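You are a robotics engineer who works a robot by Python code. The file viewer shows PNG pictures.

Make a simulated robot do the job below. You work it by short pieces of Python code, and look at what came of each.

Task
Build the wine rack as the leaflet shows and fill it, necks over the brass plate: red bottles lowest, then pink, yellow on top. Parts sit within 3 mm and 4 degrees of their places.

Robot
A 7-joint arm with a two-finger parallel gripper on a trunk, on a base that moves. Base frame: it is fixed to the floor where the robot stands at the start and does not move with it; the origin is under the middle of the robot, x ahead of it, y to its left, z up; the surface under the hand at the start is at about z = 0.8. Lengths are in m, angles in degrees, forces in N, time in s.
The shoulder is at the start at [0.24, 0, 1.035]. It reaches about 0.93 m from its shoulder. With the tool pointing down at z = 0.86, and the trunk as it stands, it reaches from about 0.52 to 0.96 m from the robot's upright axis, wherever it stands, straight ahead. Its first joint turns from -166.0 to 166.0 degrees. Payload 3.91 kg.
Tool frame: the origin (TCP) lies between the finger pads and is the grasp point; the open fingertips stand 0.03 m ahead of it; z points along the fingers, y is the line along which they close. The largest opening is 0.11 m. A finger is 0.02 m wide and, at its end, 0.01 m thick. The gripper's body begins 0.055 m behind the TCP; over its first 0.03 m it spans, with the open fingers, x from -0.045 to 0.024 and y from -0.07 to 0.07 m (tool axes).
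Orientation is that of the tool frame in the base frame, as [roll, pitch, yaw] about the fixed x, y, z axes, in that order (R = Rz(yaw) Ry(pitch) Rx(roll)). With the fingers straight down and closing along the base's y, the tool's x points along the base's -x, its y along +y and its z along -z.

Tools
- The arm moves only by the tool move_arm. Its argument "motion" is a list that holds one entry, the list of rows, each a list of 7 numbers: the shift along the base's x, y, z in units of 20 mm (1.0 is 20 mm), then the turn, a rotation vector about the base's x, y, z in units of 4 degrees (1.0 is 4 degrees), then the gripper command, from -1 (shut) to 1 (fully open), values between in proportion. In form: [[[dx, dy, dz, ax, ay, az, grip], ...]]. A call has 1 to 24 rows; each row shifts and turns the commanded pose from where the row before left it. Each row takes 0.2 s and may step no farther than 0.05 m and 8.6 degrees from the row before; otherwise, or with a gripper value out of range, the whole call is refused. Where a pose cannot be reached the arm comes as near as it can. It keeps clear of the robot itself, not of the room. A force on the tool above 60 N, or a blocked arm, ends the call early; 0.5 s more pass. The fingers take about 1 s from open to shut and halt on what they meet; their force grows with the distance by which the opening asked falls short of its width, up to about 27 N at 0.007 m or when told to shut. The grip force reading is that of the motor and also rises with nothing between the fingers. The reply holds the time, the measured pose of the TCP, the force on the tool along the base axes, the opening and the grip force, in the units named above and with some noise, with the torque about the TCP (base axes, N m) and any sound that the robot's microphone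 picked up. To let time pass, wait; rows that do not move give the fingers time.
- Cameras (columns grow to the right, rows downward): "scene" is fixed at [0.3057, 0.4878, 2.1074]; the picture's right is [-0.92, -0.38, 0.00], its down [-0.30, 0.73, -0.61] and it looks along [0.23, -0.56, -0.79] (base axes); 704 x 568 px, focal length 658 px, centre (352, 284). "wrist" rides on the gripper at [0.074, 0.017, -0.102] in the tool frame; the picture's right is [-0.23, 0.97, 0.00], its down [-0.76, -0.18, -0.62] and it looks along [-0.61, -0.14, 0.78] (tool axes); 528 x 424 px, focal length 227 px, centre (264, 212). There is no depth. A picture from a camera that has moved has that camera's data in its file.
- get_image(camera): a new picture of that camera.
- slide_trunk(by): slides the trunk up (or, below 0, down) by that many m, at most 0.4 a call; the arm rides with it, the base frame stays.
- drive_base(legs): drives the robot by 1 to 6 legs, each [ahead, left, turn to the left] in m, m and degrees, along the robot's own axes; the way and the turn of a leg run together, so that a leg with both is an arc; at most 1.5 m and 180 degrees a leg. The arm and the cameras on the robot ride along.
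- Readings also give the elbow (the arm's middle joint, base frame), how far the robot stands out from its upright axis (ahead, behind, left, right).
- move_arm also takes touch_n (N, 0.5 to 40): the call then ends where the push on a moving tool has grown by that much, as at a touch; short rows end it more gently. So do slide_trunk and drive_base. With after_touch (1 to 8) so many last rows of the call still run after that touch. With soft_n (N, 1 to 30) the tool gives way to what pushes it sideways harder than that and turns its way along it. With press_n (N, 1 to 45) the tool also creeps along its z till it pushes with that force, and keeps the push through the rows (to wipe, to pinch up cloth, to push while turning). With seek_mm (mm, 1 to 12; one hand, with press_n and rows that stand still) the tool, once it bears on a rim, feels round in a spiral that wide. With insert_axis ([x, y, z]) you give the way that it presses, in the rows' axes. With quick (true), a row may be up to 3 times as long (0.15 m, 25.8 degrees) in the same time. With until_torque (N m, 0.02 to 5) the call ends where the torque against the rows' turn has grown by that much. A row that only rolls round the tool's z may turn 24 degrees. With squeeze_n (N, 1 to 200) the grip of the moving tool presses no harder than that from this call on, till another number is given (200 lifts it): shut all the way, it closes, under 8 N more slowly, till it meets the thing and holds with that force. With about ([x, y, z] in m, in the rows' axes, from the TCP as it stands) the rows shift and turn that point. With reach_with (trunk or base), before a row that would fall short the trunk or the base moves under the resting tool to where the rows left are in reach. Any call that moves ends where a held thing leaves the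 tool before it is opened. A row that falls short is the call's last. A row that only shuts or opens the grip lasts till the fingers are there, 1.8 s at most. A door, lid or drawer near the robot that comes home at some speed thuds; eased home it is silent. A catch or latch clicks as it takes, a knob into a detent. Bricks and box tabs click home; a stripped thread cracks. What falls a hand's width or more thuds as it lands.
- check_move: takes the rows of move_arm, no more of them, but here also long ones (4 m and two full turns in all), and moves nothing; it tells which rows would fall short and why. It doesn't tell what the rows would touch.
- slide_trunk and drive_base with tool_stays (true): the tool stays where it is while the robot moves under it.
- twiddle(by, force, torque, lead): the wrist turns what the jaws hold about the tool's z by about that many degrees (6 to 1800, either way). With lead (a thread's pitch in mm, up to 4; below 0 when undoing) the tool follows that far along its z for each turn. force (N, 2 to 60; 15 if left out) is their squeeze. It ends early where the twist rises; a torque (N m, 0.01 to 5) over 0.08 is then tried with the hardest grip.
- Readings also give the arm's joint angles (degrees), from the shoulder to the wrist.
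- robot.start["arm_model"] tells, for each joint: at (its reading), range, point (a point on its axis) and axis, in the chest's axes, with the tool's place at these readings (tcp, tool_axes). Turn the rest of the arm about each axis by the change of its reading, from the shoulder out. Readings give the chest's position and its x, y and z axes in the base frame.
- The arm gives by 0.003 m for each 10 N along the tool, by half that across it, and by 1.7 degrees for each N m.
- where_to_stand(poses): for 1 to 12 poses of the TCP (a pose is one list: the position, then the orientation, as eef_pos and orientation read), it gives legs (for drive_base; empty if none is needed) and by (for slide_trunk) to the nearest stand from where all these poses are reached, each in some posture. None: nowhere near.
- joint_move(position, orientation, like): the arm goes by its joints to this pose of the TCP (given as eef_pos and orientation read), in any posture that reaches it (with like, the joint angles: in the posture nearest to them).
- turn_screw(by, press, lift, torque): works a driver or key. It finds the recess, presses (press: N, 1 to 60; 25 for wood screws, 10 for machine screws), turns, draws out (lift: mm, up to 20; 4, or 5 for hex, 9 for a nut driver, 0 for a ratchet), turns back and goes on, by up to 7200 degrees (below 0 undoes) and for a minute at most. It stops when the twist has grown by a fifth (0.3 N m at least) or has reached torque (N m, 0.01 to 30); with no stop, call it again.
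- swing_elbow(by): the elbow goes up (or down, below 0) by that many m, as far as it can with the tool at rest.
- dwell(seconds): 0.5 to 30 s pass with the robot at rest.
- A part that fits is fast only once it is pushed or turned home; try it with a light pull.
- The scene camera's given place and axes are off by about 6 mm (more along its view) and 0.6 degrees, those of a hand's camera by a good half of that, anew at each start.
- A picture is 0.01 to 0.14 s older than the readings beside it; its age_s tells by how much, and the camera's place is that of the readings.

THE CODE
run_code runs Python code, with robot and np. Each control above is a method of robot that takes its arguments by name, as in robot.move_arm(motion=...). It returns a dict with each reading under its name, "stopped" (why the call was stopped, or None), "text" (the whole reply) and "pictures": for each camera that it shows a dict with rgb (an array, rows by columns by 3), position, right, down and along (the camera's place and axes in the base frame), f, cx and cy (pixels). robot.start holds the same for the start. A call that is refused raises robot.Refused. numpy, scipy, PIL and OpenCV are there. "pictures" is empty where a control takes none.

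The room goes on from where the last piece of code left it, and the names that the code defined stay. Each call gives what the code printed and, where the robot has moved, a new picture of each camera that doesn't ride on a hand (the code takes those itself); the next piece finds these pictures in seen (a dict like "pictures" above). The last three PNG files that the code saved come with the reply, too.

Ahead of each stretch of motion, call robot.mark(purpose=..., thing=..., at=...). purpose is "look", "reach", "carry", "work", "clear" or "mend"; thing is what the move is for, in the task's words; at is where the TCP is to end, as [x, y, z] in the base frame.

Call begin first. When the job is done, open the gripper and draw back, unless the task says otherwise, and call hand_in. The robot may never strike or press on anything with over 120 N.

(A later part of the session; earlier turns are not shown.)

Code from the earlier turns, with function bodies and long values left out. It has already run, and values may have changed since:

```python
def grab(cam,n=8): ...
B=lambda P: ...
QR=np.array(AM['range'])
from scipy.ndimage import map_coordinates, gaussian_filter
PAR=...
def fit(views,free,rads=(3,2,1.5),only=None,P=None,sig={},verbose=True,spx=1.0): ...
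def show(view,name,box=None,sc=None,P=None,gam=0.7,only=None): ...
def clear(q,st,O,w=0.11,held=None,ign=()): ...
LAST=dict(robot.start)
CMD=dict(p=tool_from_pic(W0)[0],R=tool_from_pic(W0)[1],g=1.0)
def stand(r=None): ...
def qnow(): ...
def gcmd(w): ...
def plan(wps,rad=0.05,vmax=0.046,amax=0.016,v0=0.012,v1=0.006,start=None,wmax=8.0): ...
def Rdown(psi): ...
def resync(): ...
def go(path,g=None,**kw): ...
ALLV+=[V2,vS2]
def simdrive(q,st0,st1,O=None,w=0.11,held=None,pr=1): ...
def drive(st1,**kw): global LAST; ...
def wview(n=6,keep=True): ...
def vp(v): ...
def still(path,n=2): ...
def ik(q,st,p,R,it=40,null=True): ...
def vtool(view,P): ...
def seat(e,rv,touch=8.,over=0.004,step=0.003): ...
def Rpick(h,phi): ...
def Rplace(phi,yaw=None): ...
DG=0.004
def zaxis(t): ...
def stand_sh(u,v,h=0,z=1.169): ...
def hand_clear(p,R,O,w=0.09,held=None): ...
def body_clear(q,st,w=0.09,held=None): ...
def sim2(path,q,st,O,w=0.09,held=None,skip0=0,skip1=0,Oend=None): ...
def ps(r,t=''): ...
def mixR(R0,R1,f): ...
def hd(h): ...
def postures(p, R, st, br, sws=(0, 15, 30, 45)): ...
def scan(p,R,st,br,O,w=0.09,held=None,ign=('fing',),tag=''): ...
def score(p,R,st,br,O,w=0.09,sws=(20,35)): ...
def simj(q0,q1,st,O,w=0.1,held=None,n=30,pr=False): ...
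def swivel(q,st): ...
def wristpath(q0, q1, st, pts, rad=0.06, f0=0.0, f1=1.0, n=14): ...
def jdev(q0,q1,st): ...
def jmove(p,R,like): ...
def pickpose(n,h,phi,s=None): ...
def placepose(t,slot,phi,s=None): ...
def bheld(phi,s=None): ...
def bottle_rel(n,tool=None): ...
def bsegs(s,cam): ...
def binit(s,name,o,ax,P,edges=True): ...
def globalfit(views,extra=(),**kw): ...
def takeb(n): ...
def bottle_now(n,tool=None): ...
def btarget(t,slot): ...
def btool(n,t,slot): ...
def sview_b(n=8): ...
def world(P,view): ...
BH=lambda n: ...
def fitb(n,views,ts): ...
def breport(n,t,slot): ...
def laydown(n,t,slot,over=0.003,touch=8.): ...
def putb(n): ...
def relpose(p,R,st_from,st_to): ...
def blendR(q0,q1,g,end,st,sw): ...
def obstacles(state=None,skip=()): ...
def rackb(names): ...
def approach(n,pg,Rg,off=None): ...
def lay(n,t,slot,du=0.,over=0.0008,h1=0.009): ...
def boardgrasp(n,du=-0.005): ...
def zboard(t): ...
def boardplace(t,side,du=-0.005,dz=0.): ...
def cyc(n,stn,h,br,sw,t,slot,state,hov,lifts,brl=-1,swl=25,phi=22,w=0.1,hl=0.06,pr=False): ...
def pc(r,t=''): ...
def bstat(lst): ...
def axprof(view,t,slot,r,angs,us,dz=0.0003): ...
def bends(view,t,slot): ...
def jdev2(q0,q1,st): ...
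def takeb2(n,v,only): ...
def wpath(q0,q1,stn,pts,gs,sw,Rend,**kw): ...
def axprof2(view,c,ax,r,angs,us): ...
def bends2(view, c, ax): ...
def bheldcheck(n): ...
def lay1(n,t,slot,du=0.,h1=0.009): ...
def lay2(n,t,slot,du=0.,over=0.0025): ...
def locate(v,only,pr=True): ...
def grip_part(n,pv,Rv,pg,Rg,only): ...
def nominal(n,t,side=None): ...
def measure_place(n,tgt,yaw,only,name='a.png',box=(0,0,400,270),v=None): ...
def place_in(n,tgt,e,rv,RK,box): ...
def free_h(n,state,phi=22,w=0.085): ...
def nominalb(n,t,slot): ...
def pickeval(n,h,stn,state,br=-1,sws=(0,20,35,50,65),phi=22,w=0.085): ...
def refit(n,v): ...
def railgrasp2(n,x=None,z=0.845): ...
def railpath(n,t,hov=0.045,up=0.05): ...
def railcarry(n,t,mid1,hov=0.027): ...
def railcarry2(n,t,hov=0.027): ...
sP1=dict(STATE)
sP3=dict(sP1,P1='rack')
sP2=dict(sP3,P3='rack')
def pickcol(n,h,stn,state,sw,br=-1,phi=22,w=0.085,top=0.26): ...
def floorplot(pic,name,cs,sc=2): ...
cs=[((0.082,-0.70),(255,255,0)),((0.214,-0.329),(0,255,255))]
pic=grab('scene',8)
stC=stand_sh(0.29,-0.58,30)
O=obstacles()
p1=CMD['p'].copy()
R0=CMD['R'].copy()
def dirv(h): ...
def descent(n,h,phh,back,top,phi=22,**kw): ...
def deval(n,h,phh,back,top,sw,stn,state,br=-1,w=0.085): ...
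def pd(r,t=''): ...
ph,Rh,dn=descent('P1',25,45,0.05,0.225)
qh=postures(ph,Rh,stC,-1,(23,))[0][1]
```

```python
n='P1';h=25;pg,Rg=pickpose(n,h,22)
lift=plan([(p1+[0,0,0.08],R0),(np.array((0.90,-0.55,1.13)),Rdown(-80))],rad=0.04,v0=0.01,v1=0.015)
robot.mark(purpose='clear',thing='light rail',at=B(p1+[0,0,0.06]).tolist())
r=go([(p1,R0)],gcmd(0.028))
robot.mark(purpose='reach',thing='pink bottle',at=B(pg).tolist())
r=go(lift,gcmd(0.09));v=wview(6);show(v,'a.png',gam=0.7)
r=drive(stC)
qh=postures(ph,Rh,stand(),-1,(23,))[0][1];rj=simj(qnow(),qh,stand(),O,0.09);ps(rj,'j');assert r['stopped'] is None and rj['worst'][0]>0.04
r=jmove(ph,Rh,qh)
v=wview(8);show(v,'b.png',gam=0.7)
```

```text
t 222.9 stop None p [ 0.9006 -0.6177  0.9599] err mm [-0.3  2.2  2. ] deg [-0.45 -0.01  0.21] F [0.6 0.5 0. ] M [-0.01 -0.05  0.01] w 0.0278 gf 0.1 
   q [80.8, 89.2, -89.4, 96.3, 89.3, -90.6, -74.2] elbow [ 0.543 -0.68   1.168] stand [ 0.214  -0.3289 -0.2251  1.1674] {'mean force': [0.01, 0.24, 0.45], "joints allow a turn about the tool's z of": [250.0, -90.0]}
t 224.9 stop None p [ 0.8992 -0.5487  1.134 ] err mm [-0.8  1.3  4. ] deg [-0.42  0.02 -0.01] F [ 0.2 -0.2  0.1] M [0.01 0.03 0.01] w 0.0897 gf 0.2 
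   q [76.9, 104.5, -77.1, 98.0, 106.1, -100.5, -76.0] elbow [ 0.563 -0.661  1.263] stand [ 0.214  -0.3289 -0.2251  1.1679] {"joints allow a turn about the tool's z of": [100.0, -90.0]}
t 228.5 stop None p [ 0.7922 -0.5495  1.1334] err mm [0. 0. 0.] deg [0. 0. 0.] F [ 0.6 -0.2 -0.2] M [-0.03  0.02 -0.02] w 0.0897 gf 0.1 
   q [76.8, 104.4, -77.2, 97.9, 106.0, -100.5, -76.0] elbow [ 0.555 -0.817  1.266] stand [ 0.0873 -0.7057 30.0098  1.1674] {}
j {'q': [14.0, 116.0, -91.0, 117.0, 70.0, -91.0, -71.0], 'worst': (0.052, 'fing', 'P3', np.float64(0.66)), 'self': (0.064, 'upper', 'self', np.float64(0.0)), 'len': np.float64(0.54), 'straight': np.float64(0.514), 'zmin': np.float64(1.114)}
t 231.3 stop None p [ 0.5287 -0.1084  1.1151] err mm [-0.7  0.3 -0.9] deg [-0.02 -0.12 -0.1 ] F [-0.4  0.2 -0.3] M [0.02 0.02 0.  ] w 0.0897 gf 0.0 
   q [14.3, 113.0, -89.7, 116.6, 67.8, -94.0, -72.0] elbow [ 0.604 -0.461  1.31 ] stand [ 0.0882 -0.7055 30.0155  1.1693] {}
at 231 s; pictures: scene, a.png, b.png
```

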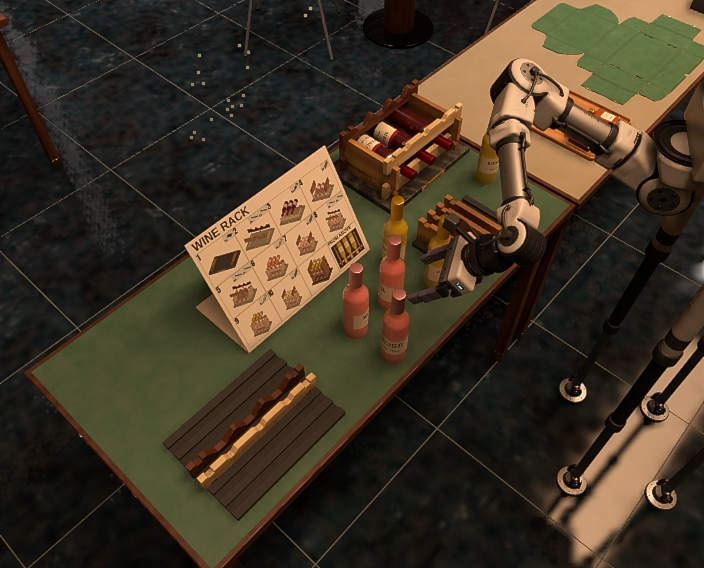

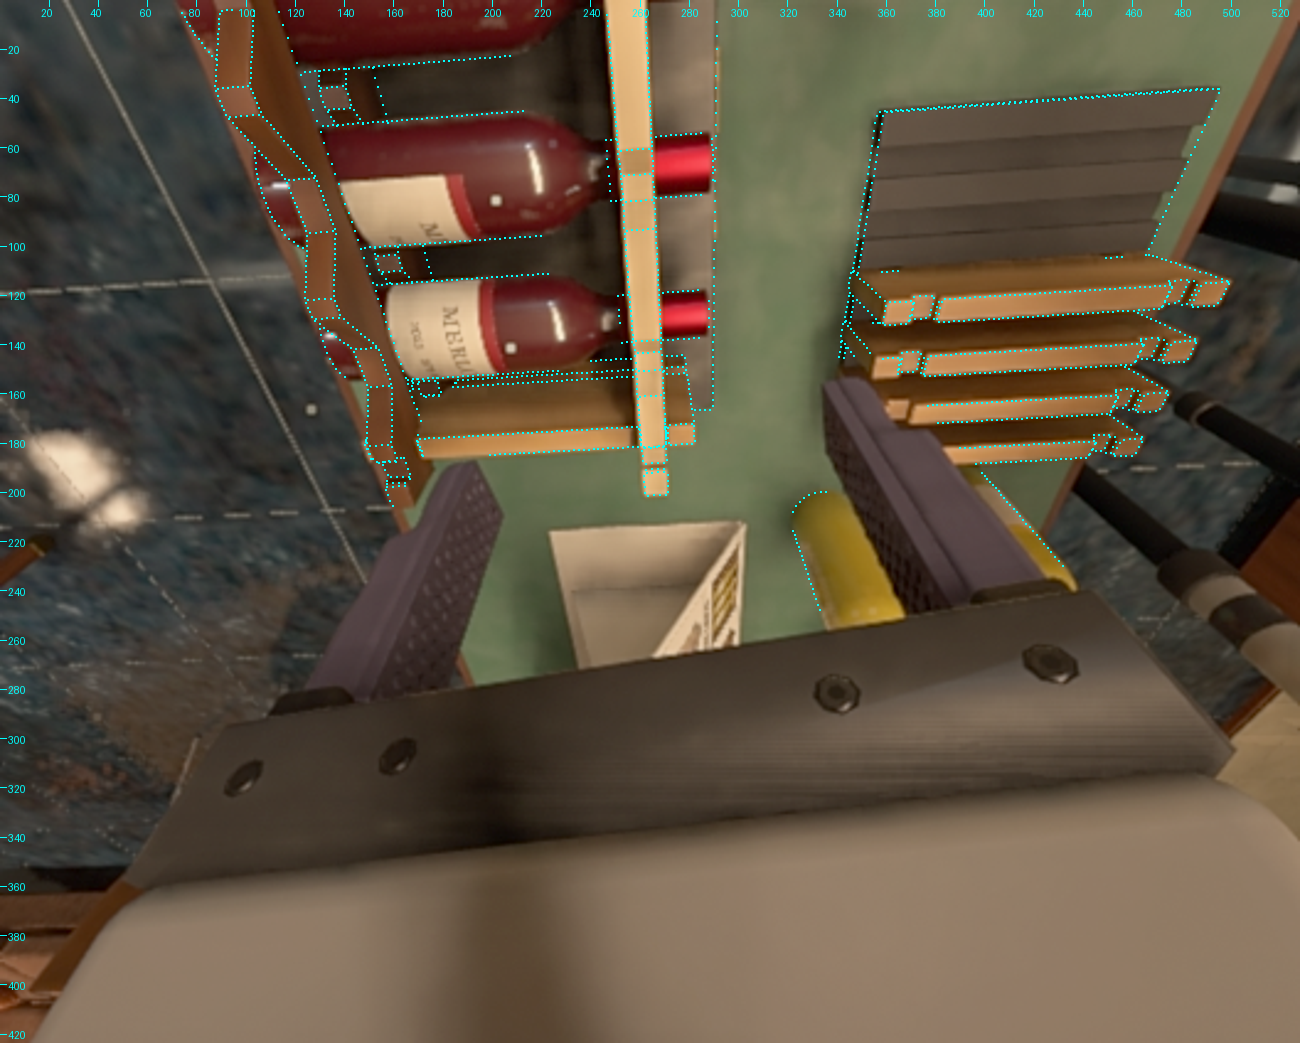

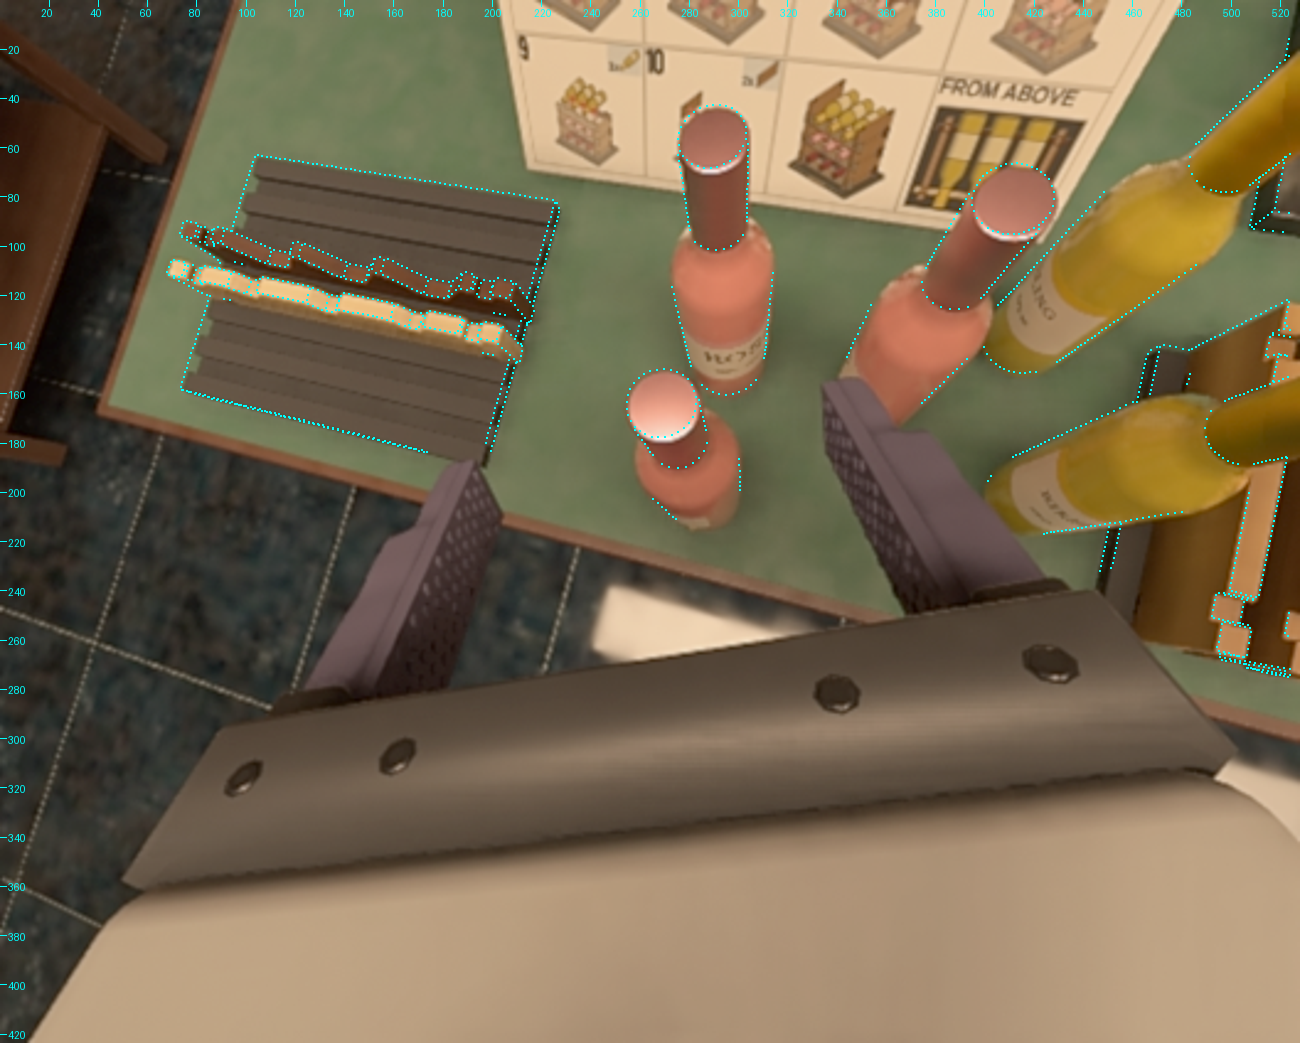

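```python
s=sview_b(12);BB=['P1','P2','P3','Y1','Y2'];old={b+k:PAR[b+k] for b in BB for k in('_u','_v')}
fit([v,s],list(old)+vp(v),only=BB+['D2','L2','S0','S1'],rads=(2,1.5,1),sig={**{k:0.0012 for k in old},**{k:0.001 for k in vp(v)[:3]}},verbose=False);print({k:round((PAR[k]-old[k])*1e3,1) for k in old},[round(PAR[k],4) for k in vp(v)])
O=obstacles();Ox=obstacles(skip=[n]);pg,Rg=pickpose(n,h,22);_,_,dn=descent(n,h,45,0.05,0.225);dn=still(dn,1)
rd=sim2(dn,qnow(),stand(),Ox,0.09);ps(rd,'down');print(min(clear(q,stand(),O,0.09,None,('fing','palm','cam','body')) for q in rd['Q']),[hand_clear(a,b,O,0.09)[0] for a,b in dn])
held=bheld(22);stn=stand()
for slot in(-1,1):
  pp,Rp=placepose(1,slot,22);hov=pp+[0,0,0.075]
  for lifts in([(0,0,0.16),(0.01,-0.02,0.265)],[(0,0,0.2),(0.03,-0.06,0.275)]):
    up=plan([(pg+a,Rg) for a in lifts],start=(pg,Rg),v0=0.006,amax=0.012,v1=0.015);r2=sim2(up,rd['q'],stn,Ox,0.058,held,skip0=4);ps(r2,f'up {slot}')
    ql=postures(hov,Rp,stn,-1,(20,))[0][1];ps(simj(r2['q'],ql,stn,Ox,0.058,held,pr=slot==-1),'   j');print('   dev',jdev(r2['q'],ql,stn))
```

```text
{'P1_u': 0.1, 'P1_v': -0.4, 'P2_u': 0.2, 'P2_v': -0.2, 'P3_u': 0.2, 'P3_v': -0.5, 'Y1_u': 0.1, 'Y1_v': -0.4, 'Y2_u': 0.0, 'Y2_v': -0.2} [0.0009, 0.0005, 0.0012, -0.0102, -0.0425, 0.0525]
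down {'q': [1.0, 95.0, -126.0, 109.0, 24.0, -95.0, -48.0], 'worst': (0.05, 'fing', 'P2', 8), 'self': (0.122, 'upper', 'self', 0), 'err': np.float64(0.0), 'dq': 9, 'n': 10, 'lim': 13}
(0.06, 'flange', 'P1') [0.063, 0.047, 0.035, 0.023, 0.018, 0.016, 0.016, 0.016, 0.016, 0.016]
up -1 {'q': [18.0, 110.0, -92.0, 120.0, 42.0, -100.0, -73.0], 'worst': (0.051, 'held', 'P2', 4), 'self': (0.121, 'upper', 'self', 8), 'err': np.float64(0.0), 'dq': 5, 'n': 10, 'lim': 12}
[[ 0.585 -0.108  1.156]
 [ 0.654 -0.133  1.135]
 [ 0.719 -0.169  1.115]
 [ 0.778 -0.214  1.096]
 [ 0.831 -0.267  1.08 ]
 [ 0.877 -0.326  1.066]
 [ 0.917 -0.39   1.055]
 [ 0.95  -0.46   1.047]
 [ 0.977 -0.535  1.042]
 [ 0.997 -0.615  1.041]]
   j {'q': [70.0, 106.0, -104.0, 66.0, 100.0, -64.0, 26.0], 'worst': (0.007, 'held', 'leaf', np.float64(0.59)), 'self': (0.076, 'upper', 'self', np.float64(1.0)), 'len': np.float64(0.757), 'straight': np.float64(0.712), 'zmin': np.float64(1.041)}
   dev 0.109
up -1 {'q': [26.0, 110.0, -88.0, 126.0, 42.0, -99.0, -76.0], 'worst': (0.052, 'held', 'P2', 4), 'self': (0.118, 'upper', 'self', 9), 'err': np.float64(0.0), 'dq': 6, 'n': 11, 'lim': 12}
[[ 0.605 -0.148  1.166]
 [ 0.669 -0.171  1.144]
 [ 0.729 -0.204  1.123]
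 [ 0.784 -0.245  1.103]
 [ 0.833 -0.293  1.086]
 [ 0.877 -0.348  1.071]
 [ 0.915 -0.407  1.059]
 [ 0.948 -0.472  1.05 ]
 [ 0.975 -0.542  1.044]
 [ 0.995 -0.618  1.041]]
   j {'q': [70.0, 106.0, -104.0, 66.0, 100.0, -64.0, 26.0], 'worst': (0.001, 'held', 'P3', np.float64(0.17)), 'self': (0.076, 'upper', 'self', np.float64(1.0)), 'len': np.float64(0.711), 'straight': np.float64(0.671), 'zmin': np.float64(1.041)}
   dev 0.101
up 1 {'q': [18.0, 110.0, -92.0, 120.0, 42.0, -100.0, -73.0], 'worst': (0.051, 'held', 'P2', 4), 'self': (0.121, 'upper', 'self', 8), 'err': np.float64(0.0), 'dq': 5, 'n': 10, 'lim': 12}
   j {'q': [56.0, 106.0, -104.0, 67.0, 95.0, -67.0, 42.0], 'worst': (-0.013, 'held', 'leaf', np.float64(0.69)), 'self': (0.095, 'upper', 'self', np.float64(1.0)), 'len': np.float64(0.62), 'straight': np.float64(0.594), 'zmin': np.float64(1.042)}
   dev 0.076
up 1 {'q': [26.0, 110.0, -88.0, 126.0, 42.0, -99.0, -76.0], 'worst': (0.052, 'held', 'P2', 4), 'self': (0.118, 'upper', 'self', 9), 'err': np.float64(0.0), 'dq': 6, 'n': 11, 'lim': 12}
   j {'q': [56.0, 106.0, -104.0, 67.0, 95.0, -67.0, 42.0], 'worst': (-0.005, 'held', 'leaf', np.float64(0.69)), 'self': (0.095, 'upper', 'self', np.float64(1.0)), 'len': np.float64(0.579), 'straight': np.float64(0.555), 'zmin': np.float64(1.042)}
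   dev 0.071
at 231 s; pictures: none, as the robot has not moved
```

```python
def bcarry(n,q0,p0,R0,stn,t,slot,pp,Rp,held,O,mids,k,sw=20,hl=0.06,zl=0.17,dp=np.zeros(3),br=-1,pr=True):
    # mids: list of (position, share of the wrist's turn); the call is split at mids[k]
    hov=pp+dp+[0,0,hl];ql=postures(hov,Rp,stn,br,(20,))[0][1]
    q1=q0
    for z in np.linspace(0.05,0.25,5): q1,_=ik(q1,stn,p0+[0,0,z],R0)
    W=[(np.array(p,float),blendR(q1,ql,g,np.array(p,float),stn,sw) if g>0 else R0) for p,g in mids]
    A=plan([(p0+[0,0,zl],R0)]+W[:k+1],start=(p0,R0),rad=[0.05]+[0.1]*k,v0=0.006,v1=0.02,amax=0.013,vmax=0.045,wmax=8.3)
    Bp=plan(W[k+1:]+[(hov+[0,0,0.03],mixR(W[-1][1],Rp,0.9)),(hov,Rp)],start=A[-1],rad=0.1,v0=0.015,v1=0.006,amax=0.016,vmax=0.045,wmax=8.3)
    r=sim2(A+Bp,q0,stn,O,0.058,held,skip0=4,skip1=0);r4=sim2(plan([(pp+dp,Rp)],start=Bp[-1]),r['q'],stn,O,0.066,held,skip1=9)
    arm=min(clear(q,stn,O,0.058,None,('fing','palm','cam','body')) for q in list(r['Q'][::2])+[r4['q']])
    if pr: ps(r,f'{len(A)}+{len(Bp)}');print('    seat',r4['q'].round(0),'arm',arm,'min|J6|',abs(r['Q'][:,5]).min().round());print('   ',[hand_clear(a-dp,b,O,0.058,held)[::2] for a,b in (A+Bp)[::2]])
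    return A,Bp,r
pp,Rp=placepose(1,-1,22)
for sw in(10,20):
    A,Bp,r=bcarry(n,rd['q'],pg,Rg,stn,1,-1,pp,Rp,held,Ox,[((0.585,-0.11,1.165),0.04),((0.73,-0.31,1.165),0.33),((0.80,-0.45,1.14),0.55),((0.90,-0.60,1.09),0.8)],1,sw)
```

```text
16+20 {'q': [65.0, 75.0, -57.0, 67.0, 54.0, -92.0, 20.0], 'worst': (0.037, 'held', 'D1', 35), 'self': (0.091, 'upper', 'self', 27), 'err': np.float64(0.0), 'dq': 9, 'n': 36, 'lim': 13}
    seat [ 66.  70. -60.  67.  51. -87.  20.] arm (0.021, 'fore', 'Y3') min|J6| 92.0
    [(0.009, 'table'), (0.05, 'P2'), (0.052, 'P2'), (0.072, 'P2'), (0.074, 'P2'), (0.04, 'P3'), (0.048, 'P3'), (0.057, 'Y2'), (0.049, 'Y2'), (0.047, 'Y2'), (0.071, 'Y2'), (0.114, 'Y2'), (0.103, 'Y3'), (0.068, 'Y3'), (0.048, 'Y3'), (0.053, 'Y3'), (0.072, 'D1'), (0.045, 'D1')]
15+21 {'q': [67.0, 77.0, -61.0, 67.0, 57.0, -90.0, 21.0], 'worst': (0.036, 'held', 'P3', 9), 'self': (0.092, 'upper', 'self', 26), 'err': np.float64(0.0), 'dq': 8, 'n': 36, 'lim': 12}
    seat [ 68.  72. -64.  67.  55. -85.  21.] arm (0.028, 'fore', 'Y3') min|J6| 90.0
    [(0.01, 'table'), (0.05, 'P2'), (0.053, 'P2'), (0.066, 'P2'), (0.051, 'P3'), (0.037, 'P3'), (0.053, 'Y2'), (0.042, 'Y2'), (0.039, 'Y2'), (0.052, 'Y2'), (0.089, 'Y2'), (0.119, 'L1'), (0.104, 'Y3'), (0.072, 'Y3'), (0.055, 'Y3'), (0.06, 'Y3'), (0.07, 'D1'), (0.045, 'D1')]
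at 231 s; pictures: none, as the robot has not moved
```

```python
def bfirst(q0,p0,R0,stn,ql,mids,sw=15,zl=0.17):
    q1=q0
    for z in np.linspace(0.05,0.25,5): q1,_=ik(q1,stn,p0+[0,0,z],R0)
    W=[(np.array(p,float),blendR(q1,ql,g,np.array(p,float),stn,sw) if g>0 else R0) for p,g in mids]
    return plan([(p0+[0,0,zl],R0)]+W,start=(p0,R0),rad=[0.05]+[0.08]*(len(W)-1),v0=0.006,v1=0.018,amax=0.013,vmax=0.045,wmax=8.3)
for slot in(-1,1,0):
  pp,Rp=placepose(1,slot,22);hov=pp+[0,0,0.075];ql=postures(hov,Rp,stn,-1,(20,))[0][1]
  for mids in([((0.585,-0.11,1.175),0.03),((0.70,-0.33,1.175),0.25)],[((0.585,-0.11,1.175),0.03),((0.72,-0.42,1.17),0.38)]):
    A=bfirst(rd['q'],pg,Rg,stn,ql,mids);r2=sim2(A,rd['q'],stn,Ox,0.058,held,skip0=4);ps(r2,f'{slot}');ps(simj(r2['q'],ql,stn,Ox,0.058,held),'   j');print('   dev',jdev(r2['q'],ql,stn))
```

```text
-1 {'q': [57.0, 100.0, -72.0, 135.0, 53.0, -99.0, -52.0], 'worst': (0.049, 'held', 'P3', 9), 'self': (0.097, 'upper', 'self', 14), 'err': np.float64(0.0), 'dq': 8, 'n': 15, 'lim': 12}
   j {'q': [70.0, 106.0, -104.0, 66.0, 100.0, -64.0, 26.0], 'worst': (0.019, 'held', 'Y2', np.float64(0.17)), 'self': (0.076, 'upper', 'self', np.float64(1.0)), 'len': np.float64(0.504), 'straight': np.float64(0.477), 'zmin': np.float64(1.04)}
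   dev 0.07
-1 {'q': [70.0, 96.0, -68.0, 137.0, 58.0, -100.0, -41.0], 'worst': (0.051, 'held', 'P3', 9), 'self': (0.085, 'upper', 'self', 16), 'err': np.float64(0.0), 'dq': 8, 'n': 17, 'lim': 9}
   j {'q': [70.0, 106.0, -104.0, 66.0, 100.0, -64.0, 26.0], 'worst': (0.042, 'held', 'D1', np.float64(0.83)), 'self': (0.076, 'upper', 'self', np.float64(0.97)), 'len': np.float64(0.43), 'straight': np.float64(0.401), 'zmin': np.float64(1.038)}
   dev 0.066
1 {'q': [57.0, 100.0, -73.0, 135.0, 51.0, -99.0, -48.0], 'worst': (0.049, 'held', 'P3', 9), 'self': (0.098, 'upper', 'self', 14), 'err': np.float64(0.0), 'dq': 8, 'n': 15, 'lim': 12}
   j {'q': [56.0, 106.0, -104.0, 67.0, 95.0, -67.0, 42.0], 'worst': (0.017, 'held', 'Y2', np.float64(0.28)), 'self': (0.095, 'upper', 'self', np.float64(1.0)), 'len': np.float64(0.401), 'straight': np.float64(0.38), 'zmin': np.float64(1.04)}
   dev 0.055
1 {'q': [70.0, 97.0, -68.0, 138.0, 57.0, -100.0, -35.0], 'worst': (0.052, 'held', 'P3', 9), 'self': (0.084, 'upper', 'self', 16), 'err': np.float64(0.0), 'dq': 8, 'n': 17, 'lim': 9}
   j {'q': [56.0, 106.0, -104.0, 67.0, 95.0, -67.0, 42.0], 'worst': (0.045, 'held', 'D1', np.float64(0.86)), 'self': (0.084, 'upper', 'self', np.float64(0.0)), 'len': np.float64(0.348), 'straight': np.float64(0.326), 'zmin': np.float64(1.039)}
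   dev 0.053
0 {'q': [57.0, 100.0, -72.0, 135.0, 52.0, -99.0, -50.0], 'worst': (0.049, 'held', 'P3', 9), 'self': (0.097, 'upper', 'self', 14), 'err': np.float64(0.0), 'dq': 8, 'n': 15, 'lim': 12}
   j {'q': [64.0, 106.0, -104.0, 68.0, 97.0, -65.0, 35.0], 'worst': (0.017, 'held', 'Y2', np.float64(0.21)), 'self': (0.084, 'upper', 'self', np.float64(1.0)), 'len': np.float64(0.447), 'straight': np.float64(0.423), 'zmin': np.float64(1.04)}
   dev 0.061
0 {'q': [70.0, 96.0, -68.0, 138.0, 57.0, -100.0, -38.0], 'worst': (0.051, 'held', 'P3', 9), 'self': (0.084, 'upper', 'self', 16), 'err': np.float64(0.0), 'dq': 8, 'n': 17, 'lim': 9}
   j {'q': [64.0, 106.0, -104.0, 68.0, 97.0, -65.0, 35.0], 'worst': (0.045, 'held', 'D1', np.float64(0.83)), 'self': (0.084, 'upper', 'self', np.float64(0.0)), 'len': np.float64(0.382), 'straight': np.float64(0.357), 'zmin': np.float64(1.039)}
   dev 0.059
at 231 s; pictures: none, as the robot has not moved
```

```python
r=go(dn);b=bottle_rel(n);print((b*1e3).round(1))
v=wview(6);show(v,'a.png',gam=0.7)
```

```text
t 233.7 stop None p [ 0.5722 -0.0879  0.8917] err mm [-2.6 -0.   0.7] deg [-0.17  0.17  0.09] F [ 0.   0.  -0.1] M [ 0.01 -0.02  0.01] w 0.0897 gf 0.0 
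   q [1.7, 94.2, -124.8, 109.3, 23.4, -95.7, -49.5] elbow [ 0.597 -0.392  1.173] stand [ 0.0887 -0.7063 30.0155  1.1692] {"joints allow a turn about the tool's z of": [300.0, -140.0]}
[0.2 1.1 6.4]
at 234 s; pictures: scene, a.png
```

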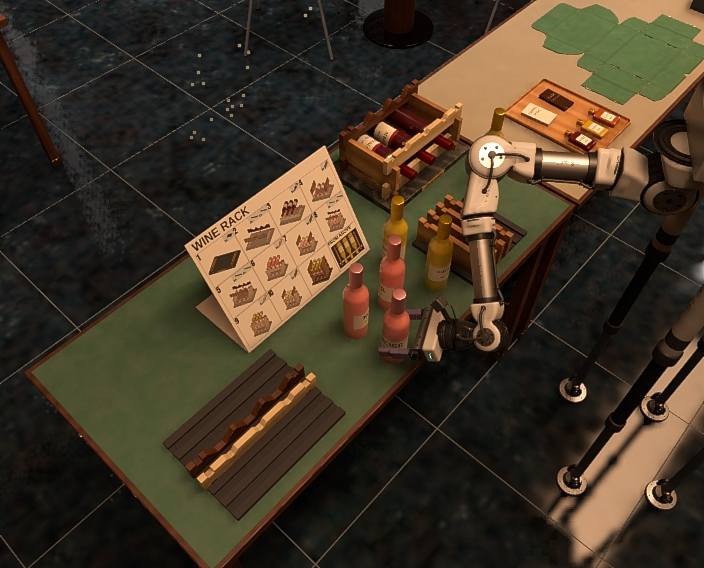

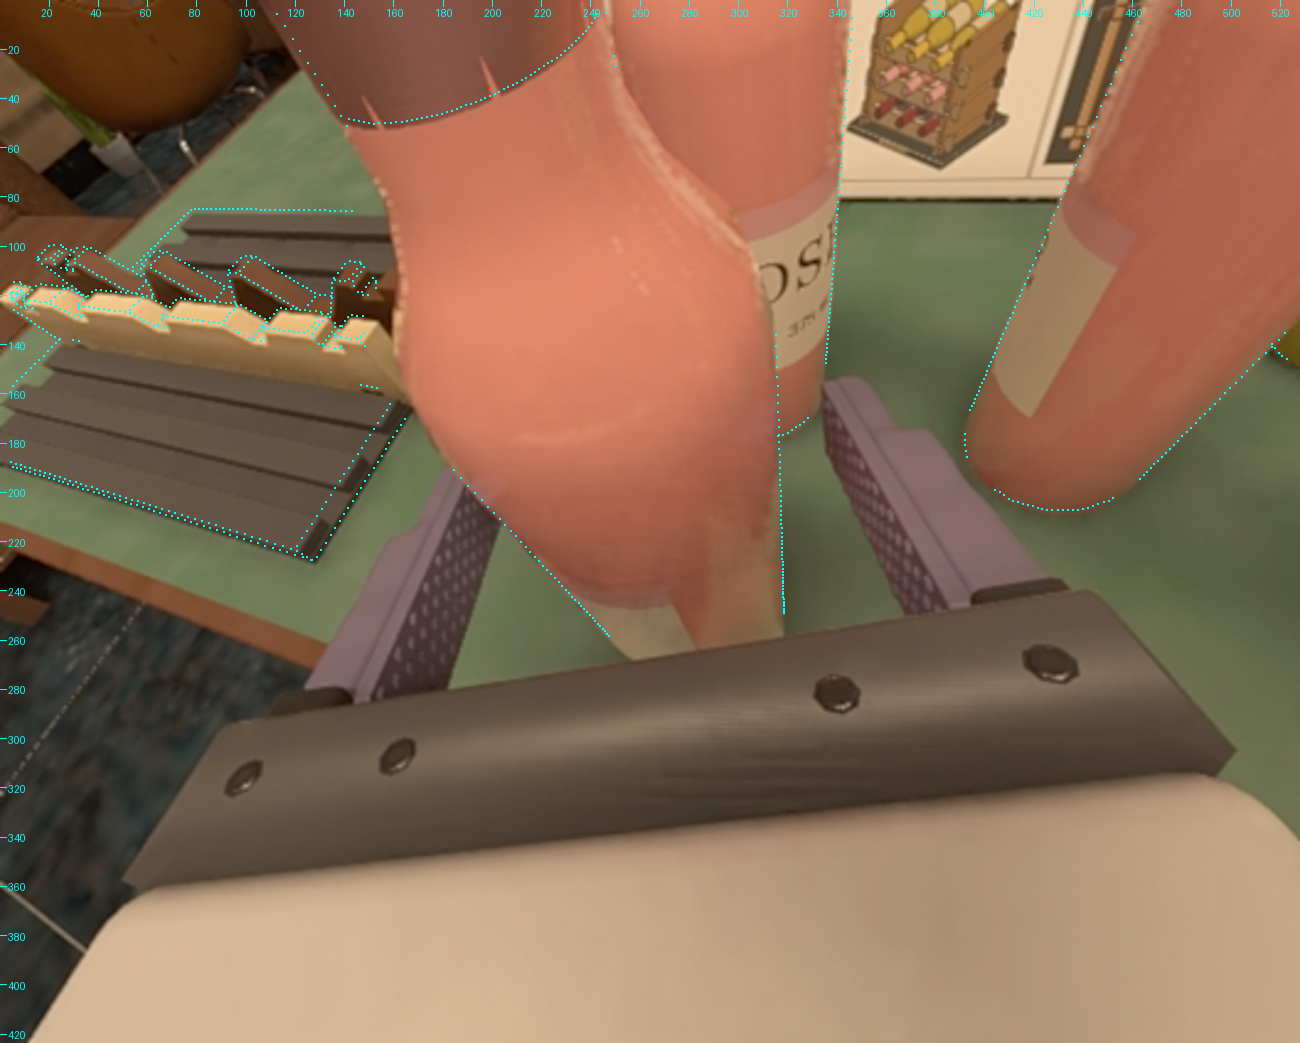

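```python
def gripb(n,only):
    b=bottle_rel(n);R=CMD['R'].copy();p1=CMD['p']+R@((b-[0,0,DG])*[0.8,0.8,0.8])
    r=go([(p1,R)]*3,[gcmd(0.078),-1,-1]);takeb(n);assert 0.054<LAST['gripper_width']<0.061
    v=wview(6);sv,sk=takeb2(n,v,only);PAR['h'+n+'_s']=0.5*(sv+sk)+0.0002;show(v,'a.png',gam=0.7);return v
vref=gripb(n,['D2','L2','P2','P3'])
slot=-1;t=1;O=obstacles();held=bheld(22,PAR['h'+n+'_s']);stn=stand()
pp,Rp=btool(n,t,slot);hov=pp+[-0.001,0,0.08];ql=postures(hov,Rp,stn,-1,(20,))[0][1]
A=bfirst(qnow(),CMD['p'].copy(),CMD['R'].copy(),stn,ql,[((0.585,-0.11,1.175),0.03),((0.72,-0.42,1.17),0.38)])
r2=sim2(A,qnow(),stn,O,0.058,held,skip0=4);ps(r2);assert r2['worst'][0]>0.04 and r2['lim']>4
robot.mark(purpose='carry',thing='pink bottle',at=B(pp).tolist())
r=go(A)
if r['stopped']: resync()
v=wview(6);show(v,'b.png',gam=0.7)
rj=simj(qnow(),ql,stand(),O,0.058,held);ps(rj,'j');print(jdev(qnow(),ql,stand()))
```

```text
t 235.1 stop None p [ 0.5746 -0.0888  0.8894] err mm [-2.2 -0.9 -0.9] deg [-0.24  0.07  0.04] F [-1.3  0.3 -0.4] M [ 0.03 -0.03 -0.01] w 0.0575 gf 27.1 
   q [2.0, 94.1, -125.0, 109.1, 23.2, -95.3, -49.6] elbow [ 0.599 -0.391  1.178] stand [ 0.0888 -0.7063 30.0155  1.1692] {'mean force': [-0.01, 0.58, 0.16], "joints allow a turn about the tool's z of": [300.0, -140.0]}
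in hand s 0.0863 c [ 0.     -0.0007  0.0046] ax [ 0.9261  0.0033 -0.3772]
view off [0.0011, 0.0005, 0.0021, 0.0704, -0.0363, -0.0054]
s seen 0.086 s by height 0.0889 [0.086, -0.0002, 0.0034, 22.0996, 0.0]
 {'q': [70.0, 96.0, -68.0, 137.0, 58.0, -100.0, -41.0], 'worst': (0.051, 'held', 'P2', 4), 'self': (0.085, 'upper', 'self', 16), 'err': np.float64(0.0), 'dq': 8, 'n': 17, 'lim': 9}
t 239.1 stop None p [ 0.7193 -0.4198  1.1678] err mm [-0.7  0.2 -2.2] deg [-0.06 -0.1  -0.11] F [ 1.2  0.5 -8.3] M [-0.01  0.02 -0.01] w 0.0575 gf 26.7 
   q [69.9, 96.0, -67.3, 137.0, 58.3, -99.9, -41.3] elbow [ 0.59  -0.789  1.218] stand [ 0.0876 -0.7046 30.0155  1.1652] {"joints allow a turn about the tool's z of": [220.0, -100.0]}
j {'q': [70.0, 106.0, -104.0, 67.0, 100.0, -64.0, 27.0], 'worst': (0.043, 'held', 'D1', np.float64(0.83)), 'self': (0.075, 'upper', 'self', np.float64(0.97)), 'len': np.float64(0.427), 'straight': np.float64(0.399), 'zmin': np.float64(1.038)}
0.066
at 239 s; pictures: scene, a.png, b.png
```

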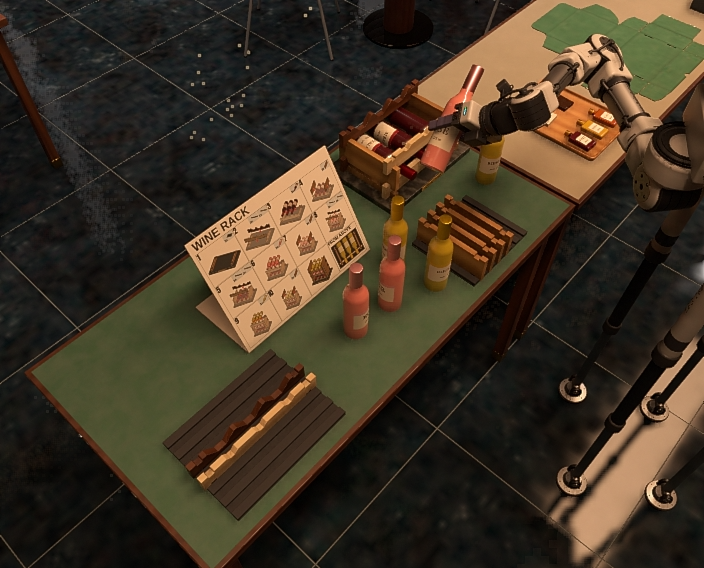

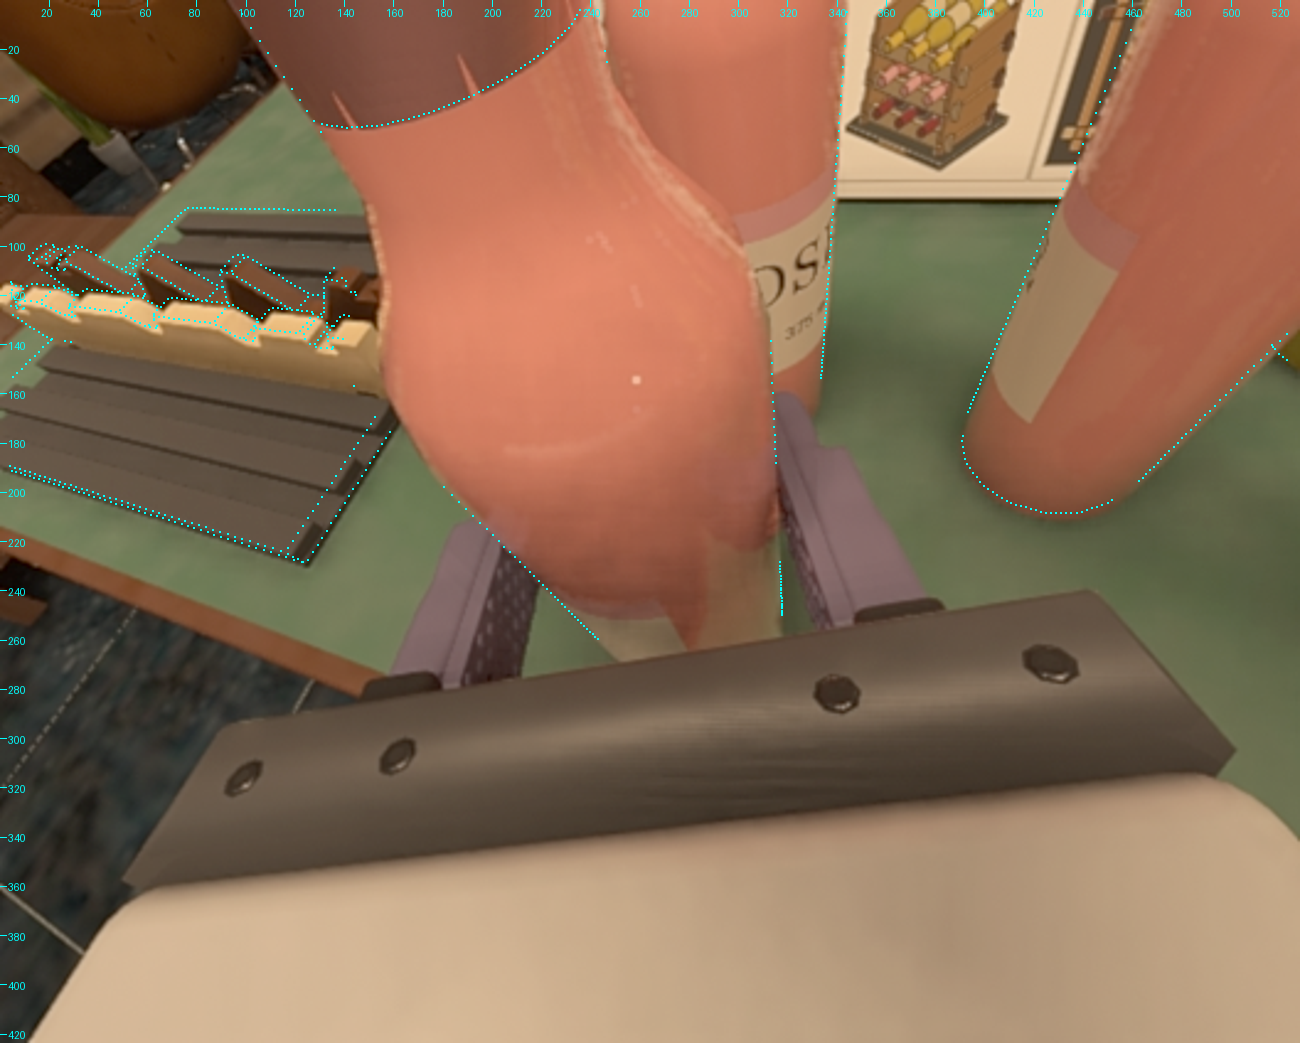

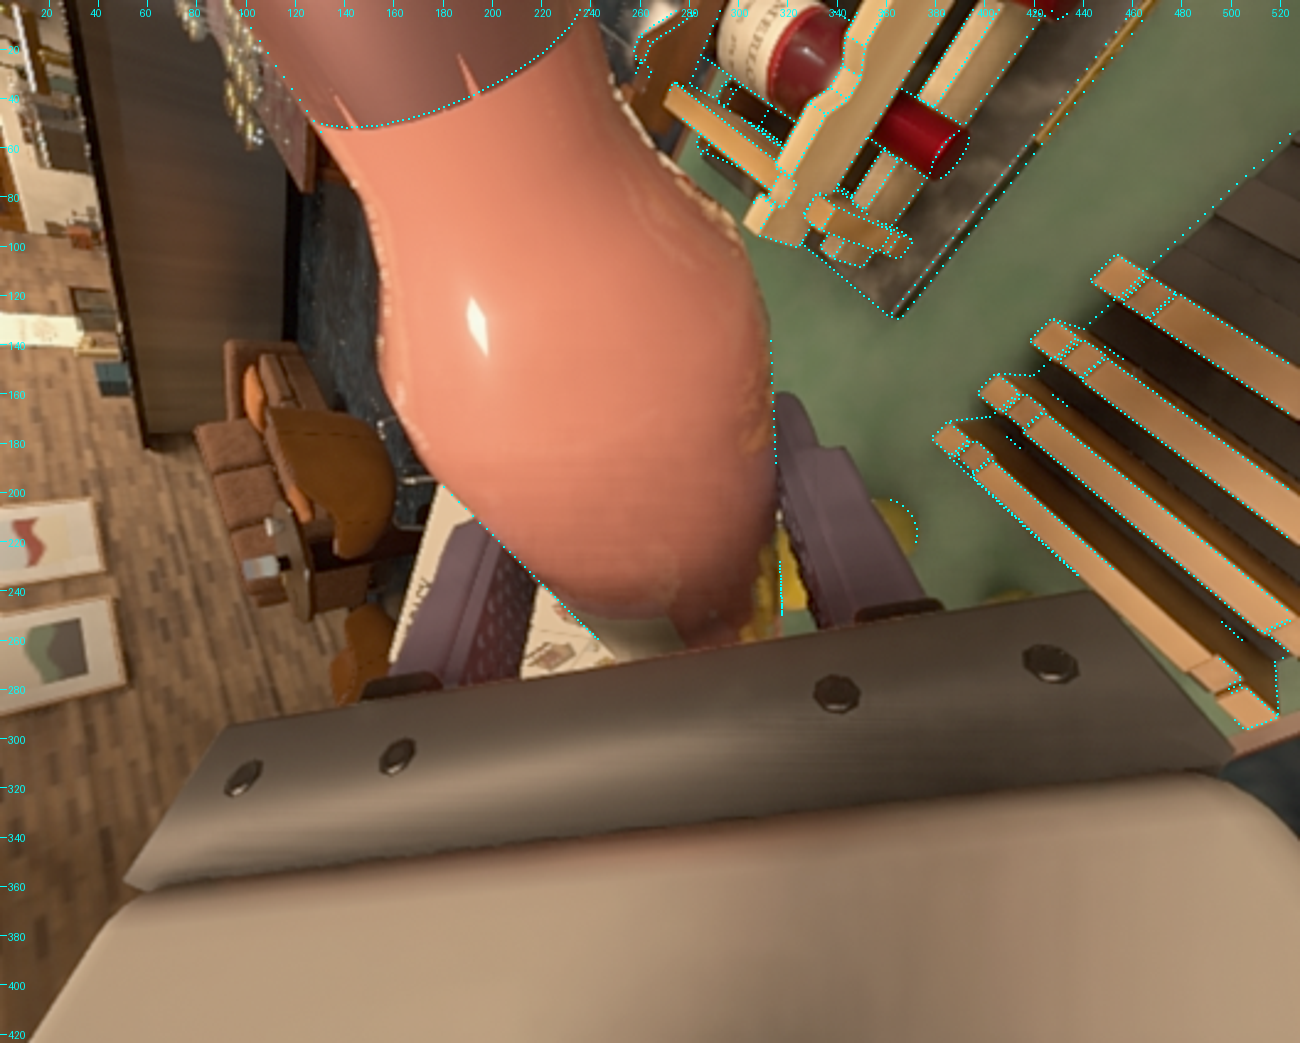

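```python
try:
    r=jmove(hov,Rp,ql)
    v=wview(6);v['rs']=3;show(v,'a.png',gam=0.7);breport(n,t,slot);b=bheldcheck(n)
    r4=sim2(plan([(pp,Rp)]),qnow(),stand(),O,0.066,held,skip1=9);ps(r4)
    s=sview_b(8);show(s,'b.png',(325,20,525,200),gam=0.7)
except robot.Refused as ex: print('refused',ex)
```

```text
t 242.5 stop None p [ 1.0037 -0.6717  1.0467] err mm [-0.8 -0.3  0.5] deg [-0.15  0.31  0.01] F [-0.4 -0.  -5.8] M [-0.03  0.02  0.03] w 0.0575 gf 27.3 
   q [70.6, 103.0, -98.6, 66.2, 95.6, -67.8, 26.6] elbow [ 0.585 -0.787  1.246] stand [ 0.0872 -0.7051 30.0155  1.1671] {}
P1 off mm [-1.9 -0.3 80.7] yaw 0.01 neck up 0.31
scene: tip, bottom, centre along the axis (mm, from the arm estimate) [-112.8  118.6    2.9]
 {'q': [70.0, 97.0, -103.0, 67.0, 91.0, -61.0, 29.0], 'worst': (0.064, 'cam', 'L1', 4), 'self': (0.08, 'upper', 'self', 0), 'err': np.float64(0.0), 'dq': 2, 'n': 5, 'lim': 22}
at 242 s; pictures: scene, a.png, b.png
```

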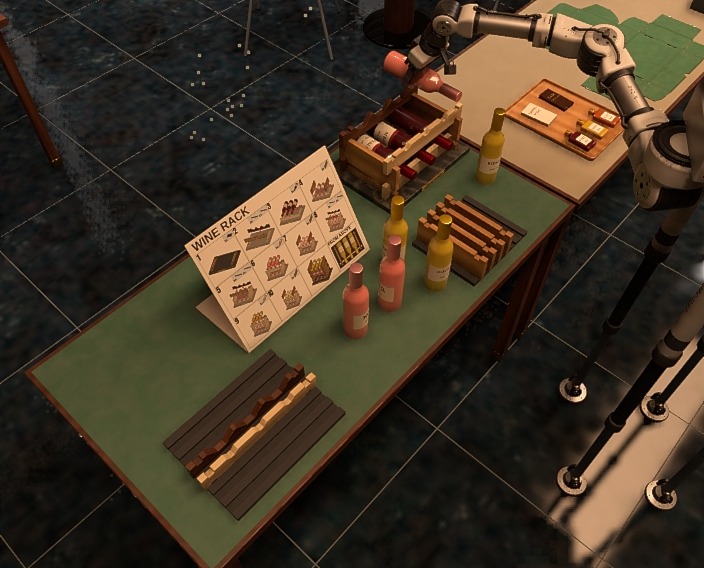

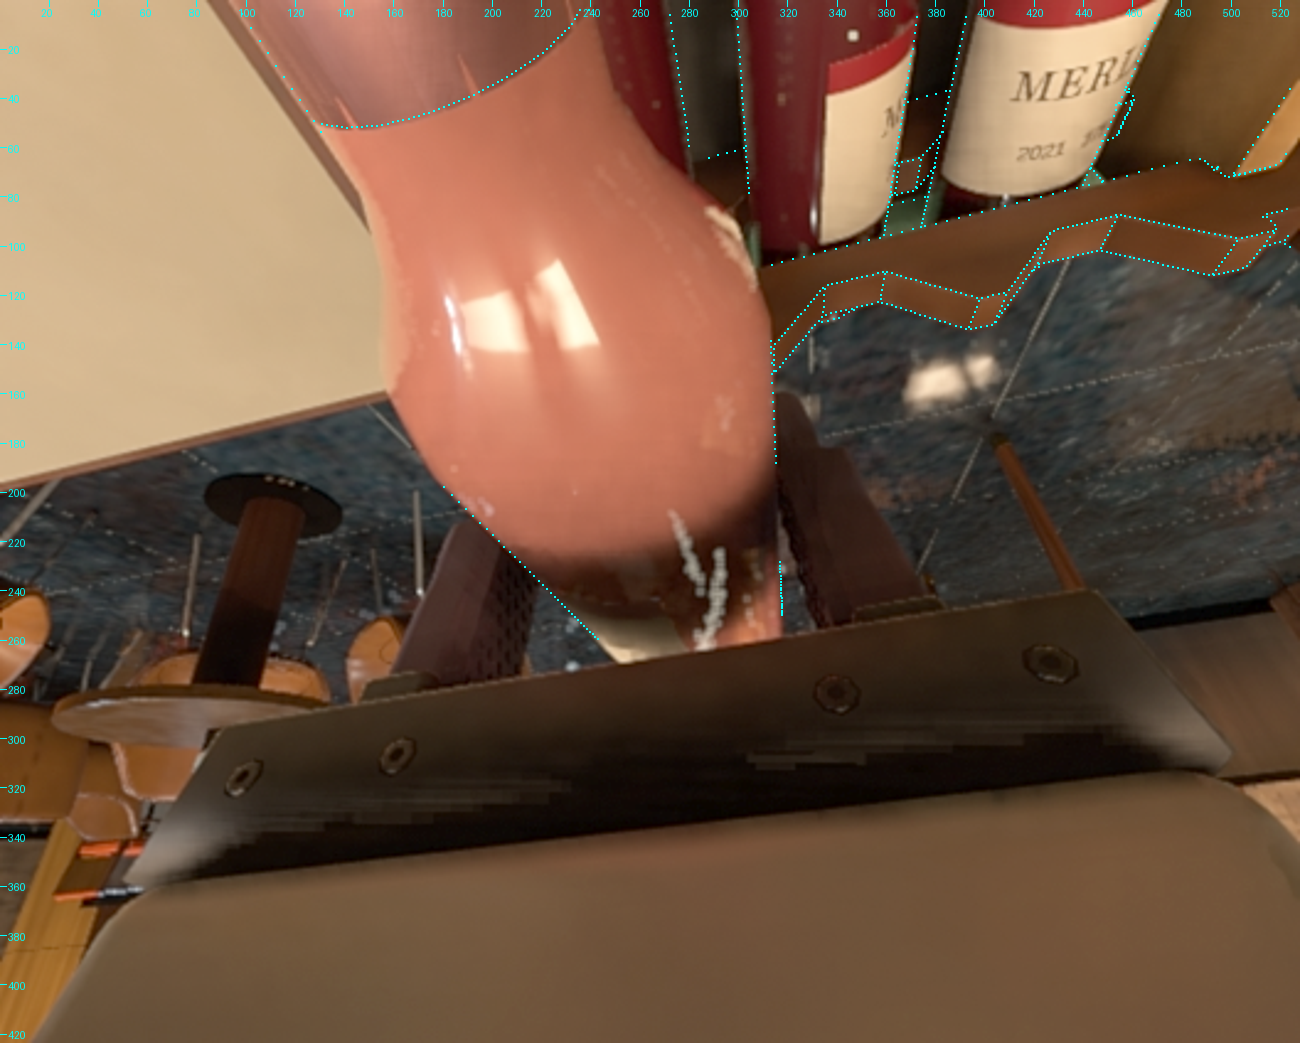

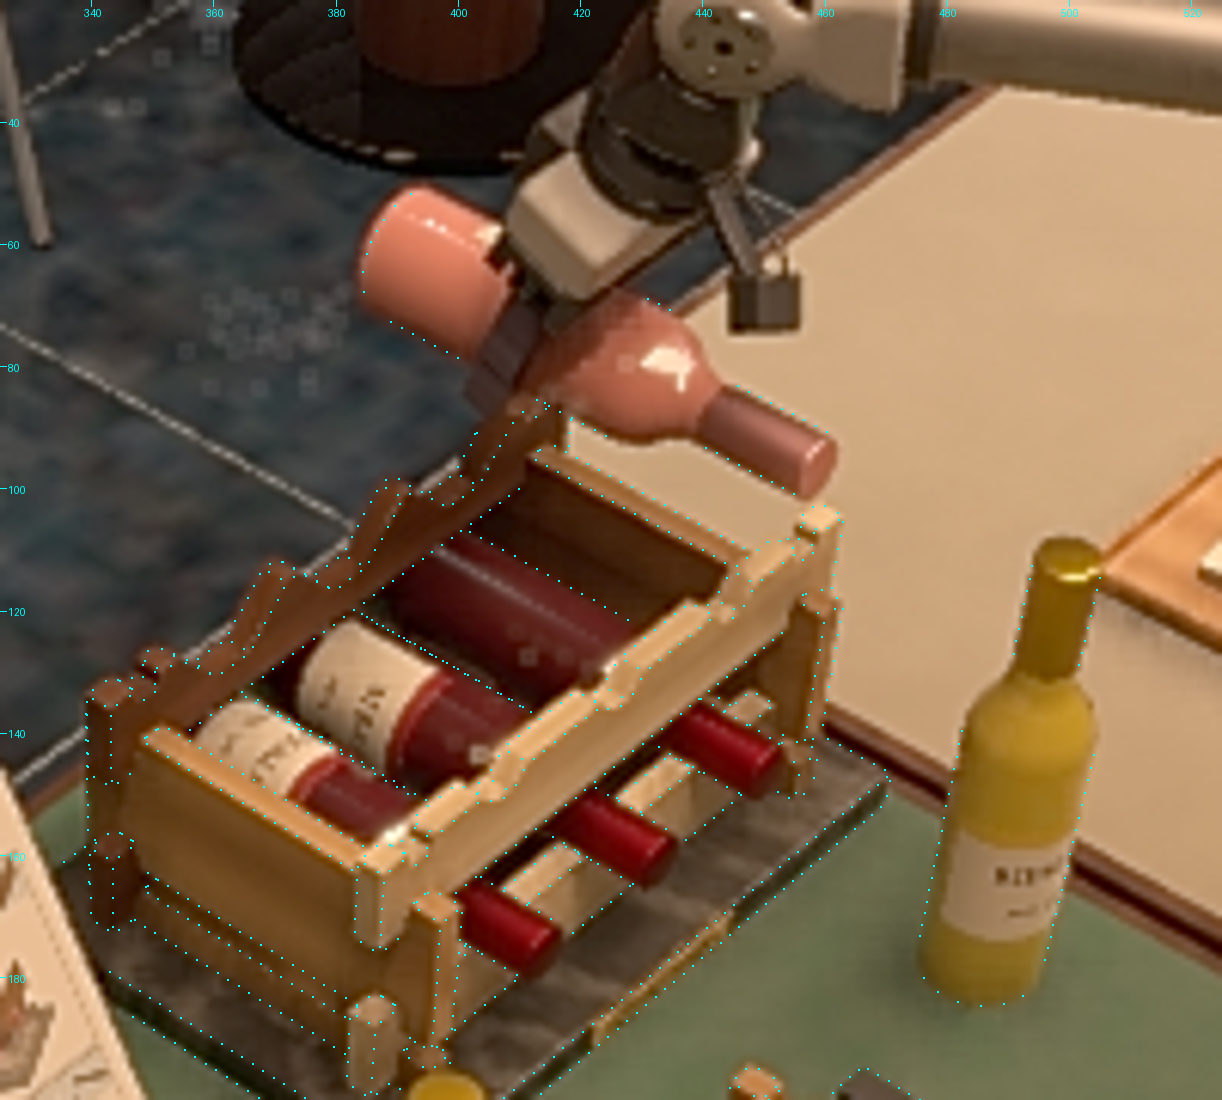

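```python
def bends2(view,c,ax):
    us=np.arange(-0.125,-0.108,0.0002);g=axprof2(view,c,ax,0.0138,[150,160,170,180,190,200,210],us);G=np.linalg.norm(np.gradient(gaussian_filter(g,(4,0)),axis=0),axis=1);tip=us[G.argmax()]
    us2=np.arange(0.108,0.128,0.0002);g2=axprof2(view,c,ax,0.028,[-50,-40,-30,-20,-10,0,10,20,30,40,50],us2);ch=g2[:,0]-g2[:,2];G2=abs(np.gradient(gaussian_filter(ch,4)));bot=us2[G2.argmax()]
    return np.round([tip*1e3,bot*1e3,(tip+bot)*500],1)
b=bheldcheck(n)
e=lay1(n,t,slot,du=-0.0015);b=bheldcheck(n)
v=wview(6);RK=['sill','plate','D0','L0','S5','S4','R1','R2','R3','D1','L1'];pv,Rv=locate(v,RK);c,ax=bottle_now(n,(pv,Rv));print('seen',((c-btarget(t,slot))*1e3).round(1))
```

```text
scene: tip, bottom, centre along the axis (mm, from the arm estimate) [-114.6  118.6    2. ]
t 243.7 stop None p [ 1.0061 -0.6699  0.9756] err mm [1.3 1.2 0.4] deg [0.01 0.21 0.05] F [-0.5 -0.1 -6.1] M [-0.    0.03 -0.01] w 0.0575 gf 26.9 
   q [70.6, 97.9, -101.9, 67.3, 91.6, -62.3, 28.6] elbow [ 0.588 -0.791  1.208] stand [ 0.0875 -0.7064 30.0155  1.1657] {"joints allow a turn about the tool's z of": [140.0, -200.0]}
P1 off mm [0.6 1.5 9.4] yaw 0.04 neck up -0.1
scene: tip, bottom, centre along the axis (mm, from the arm estimate) [-116.6  117.6    0.5]
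view off [-0.5, -0.41, -0.24, -0.03, 0.06, 0.0]
seen [0.1 1.  9. ]
at 244 s; pictures: scene
```

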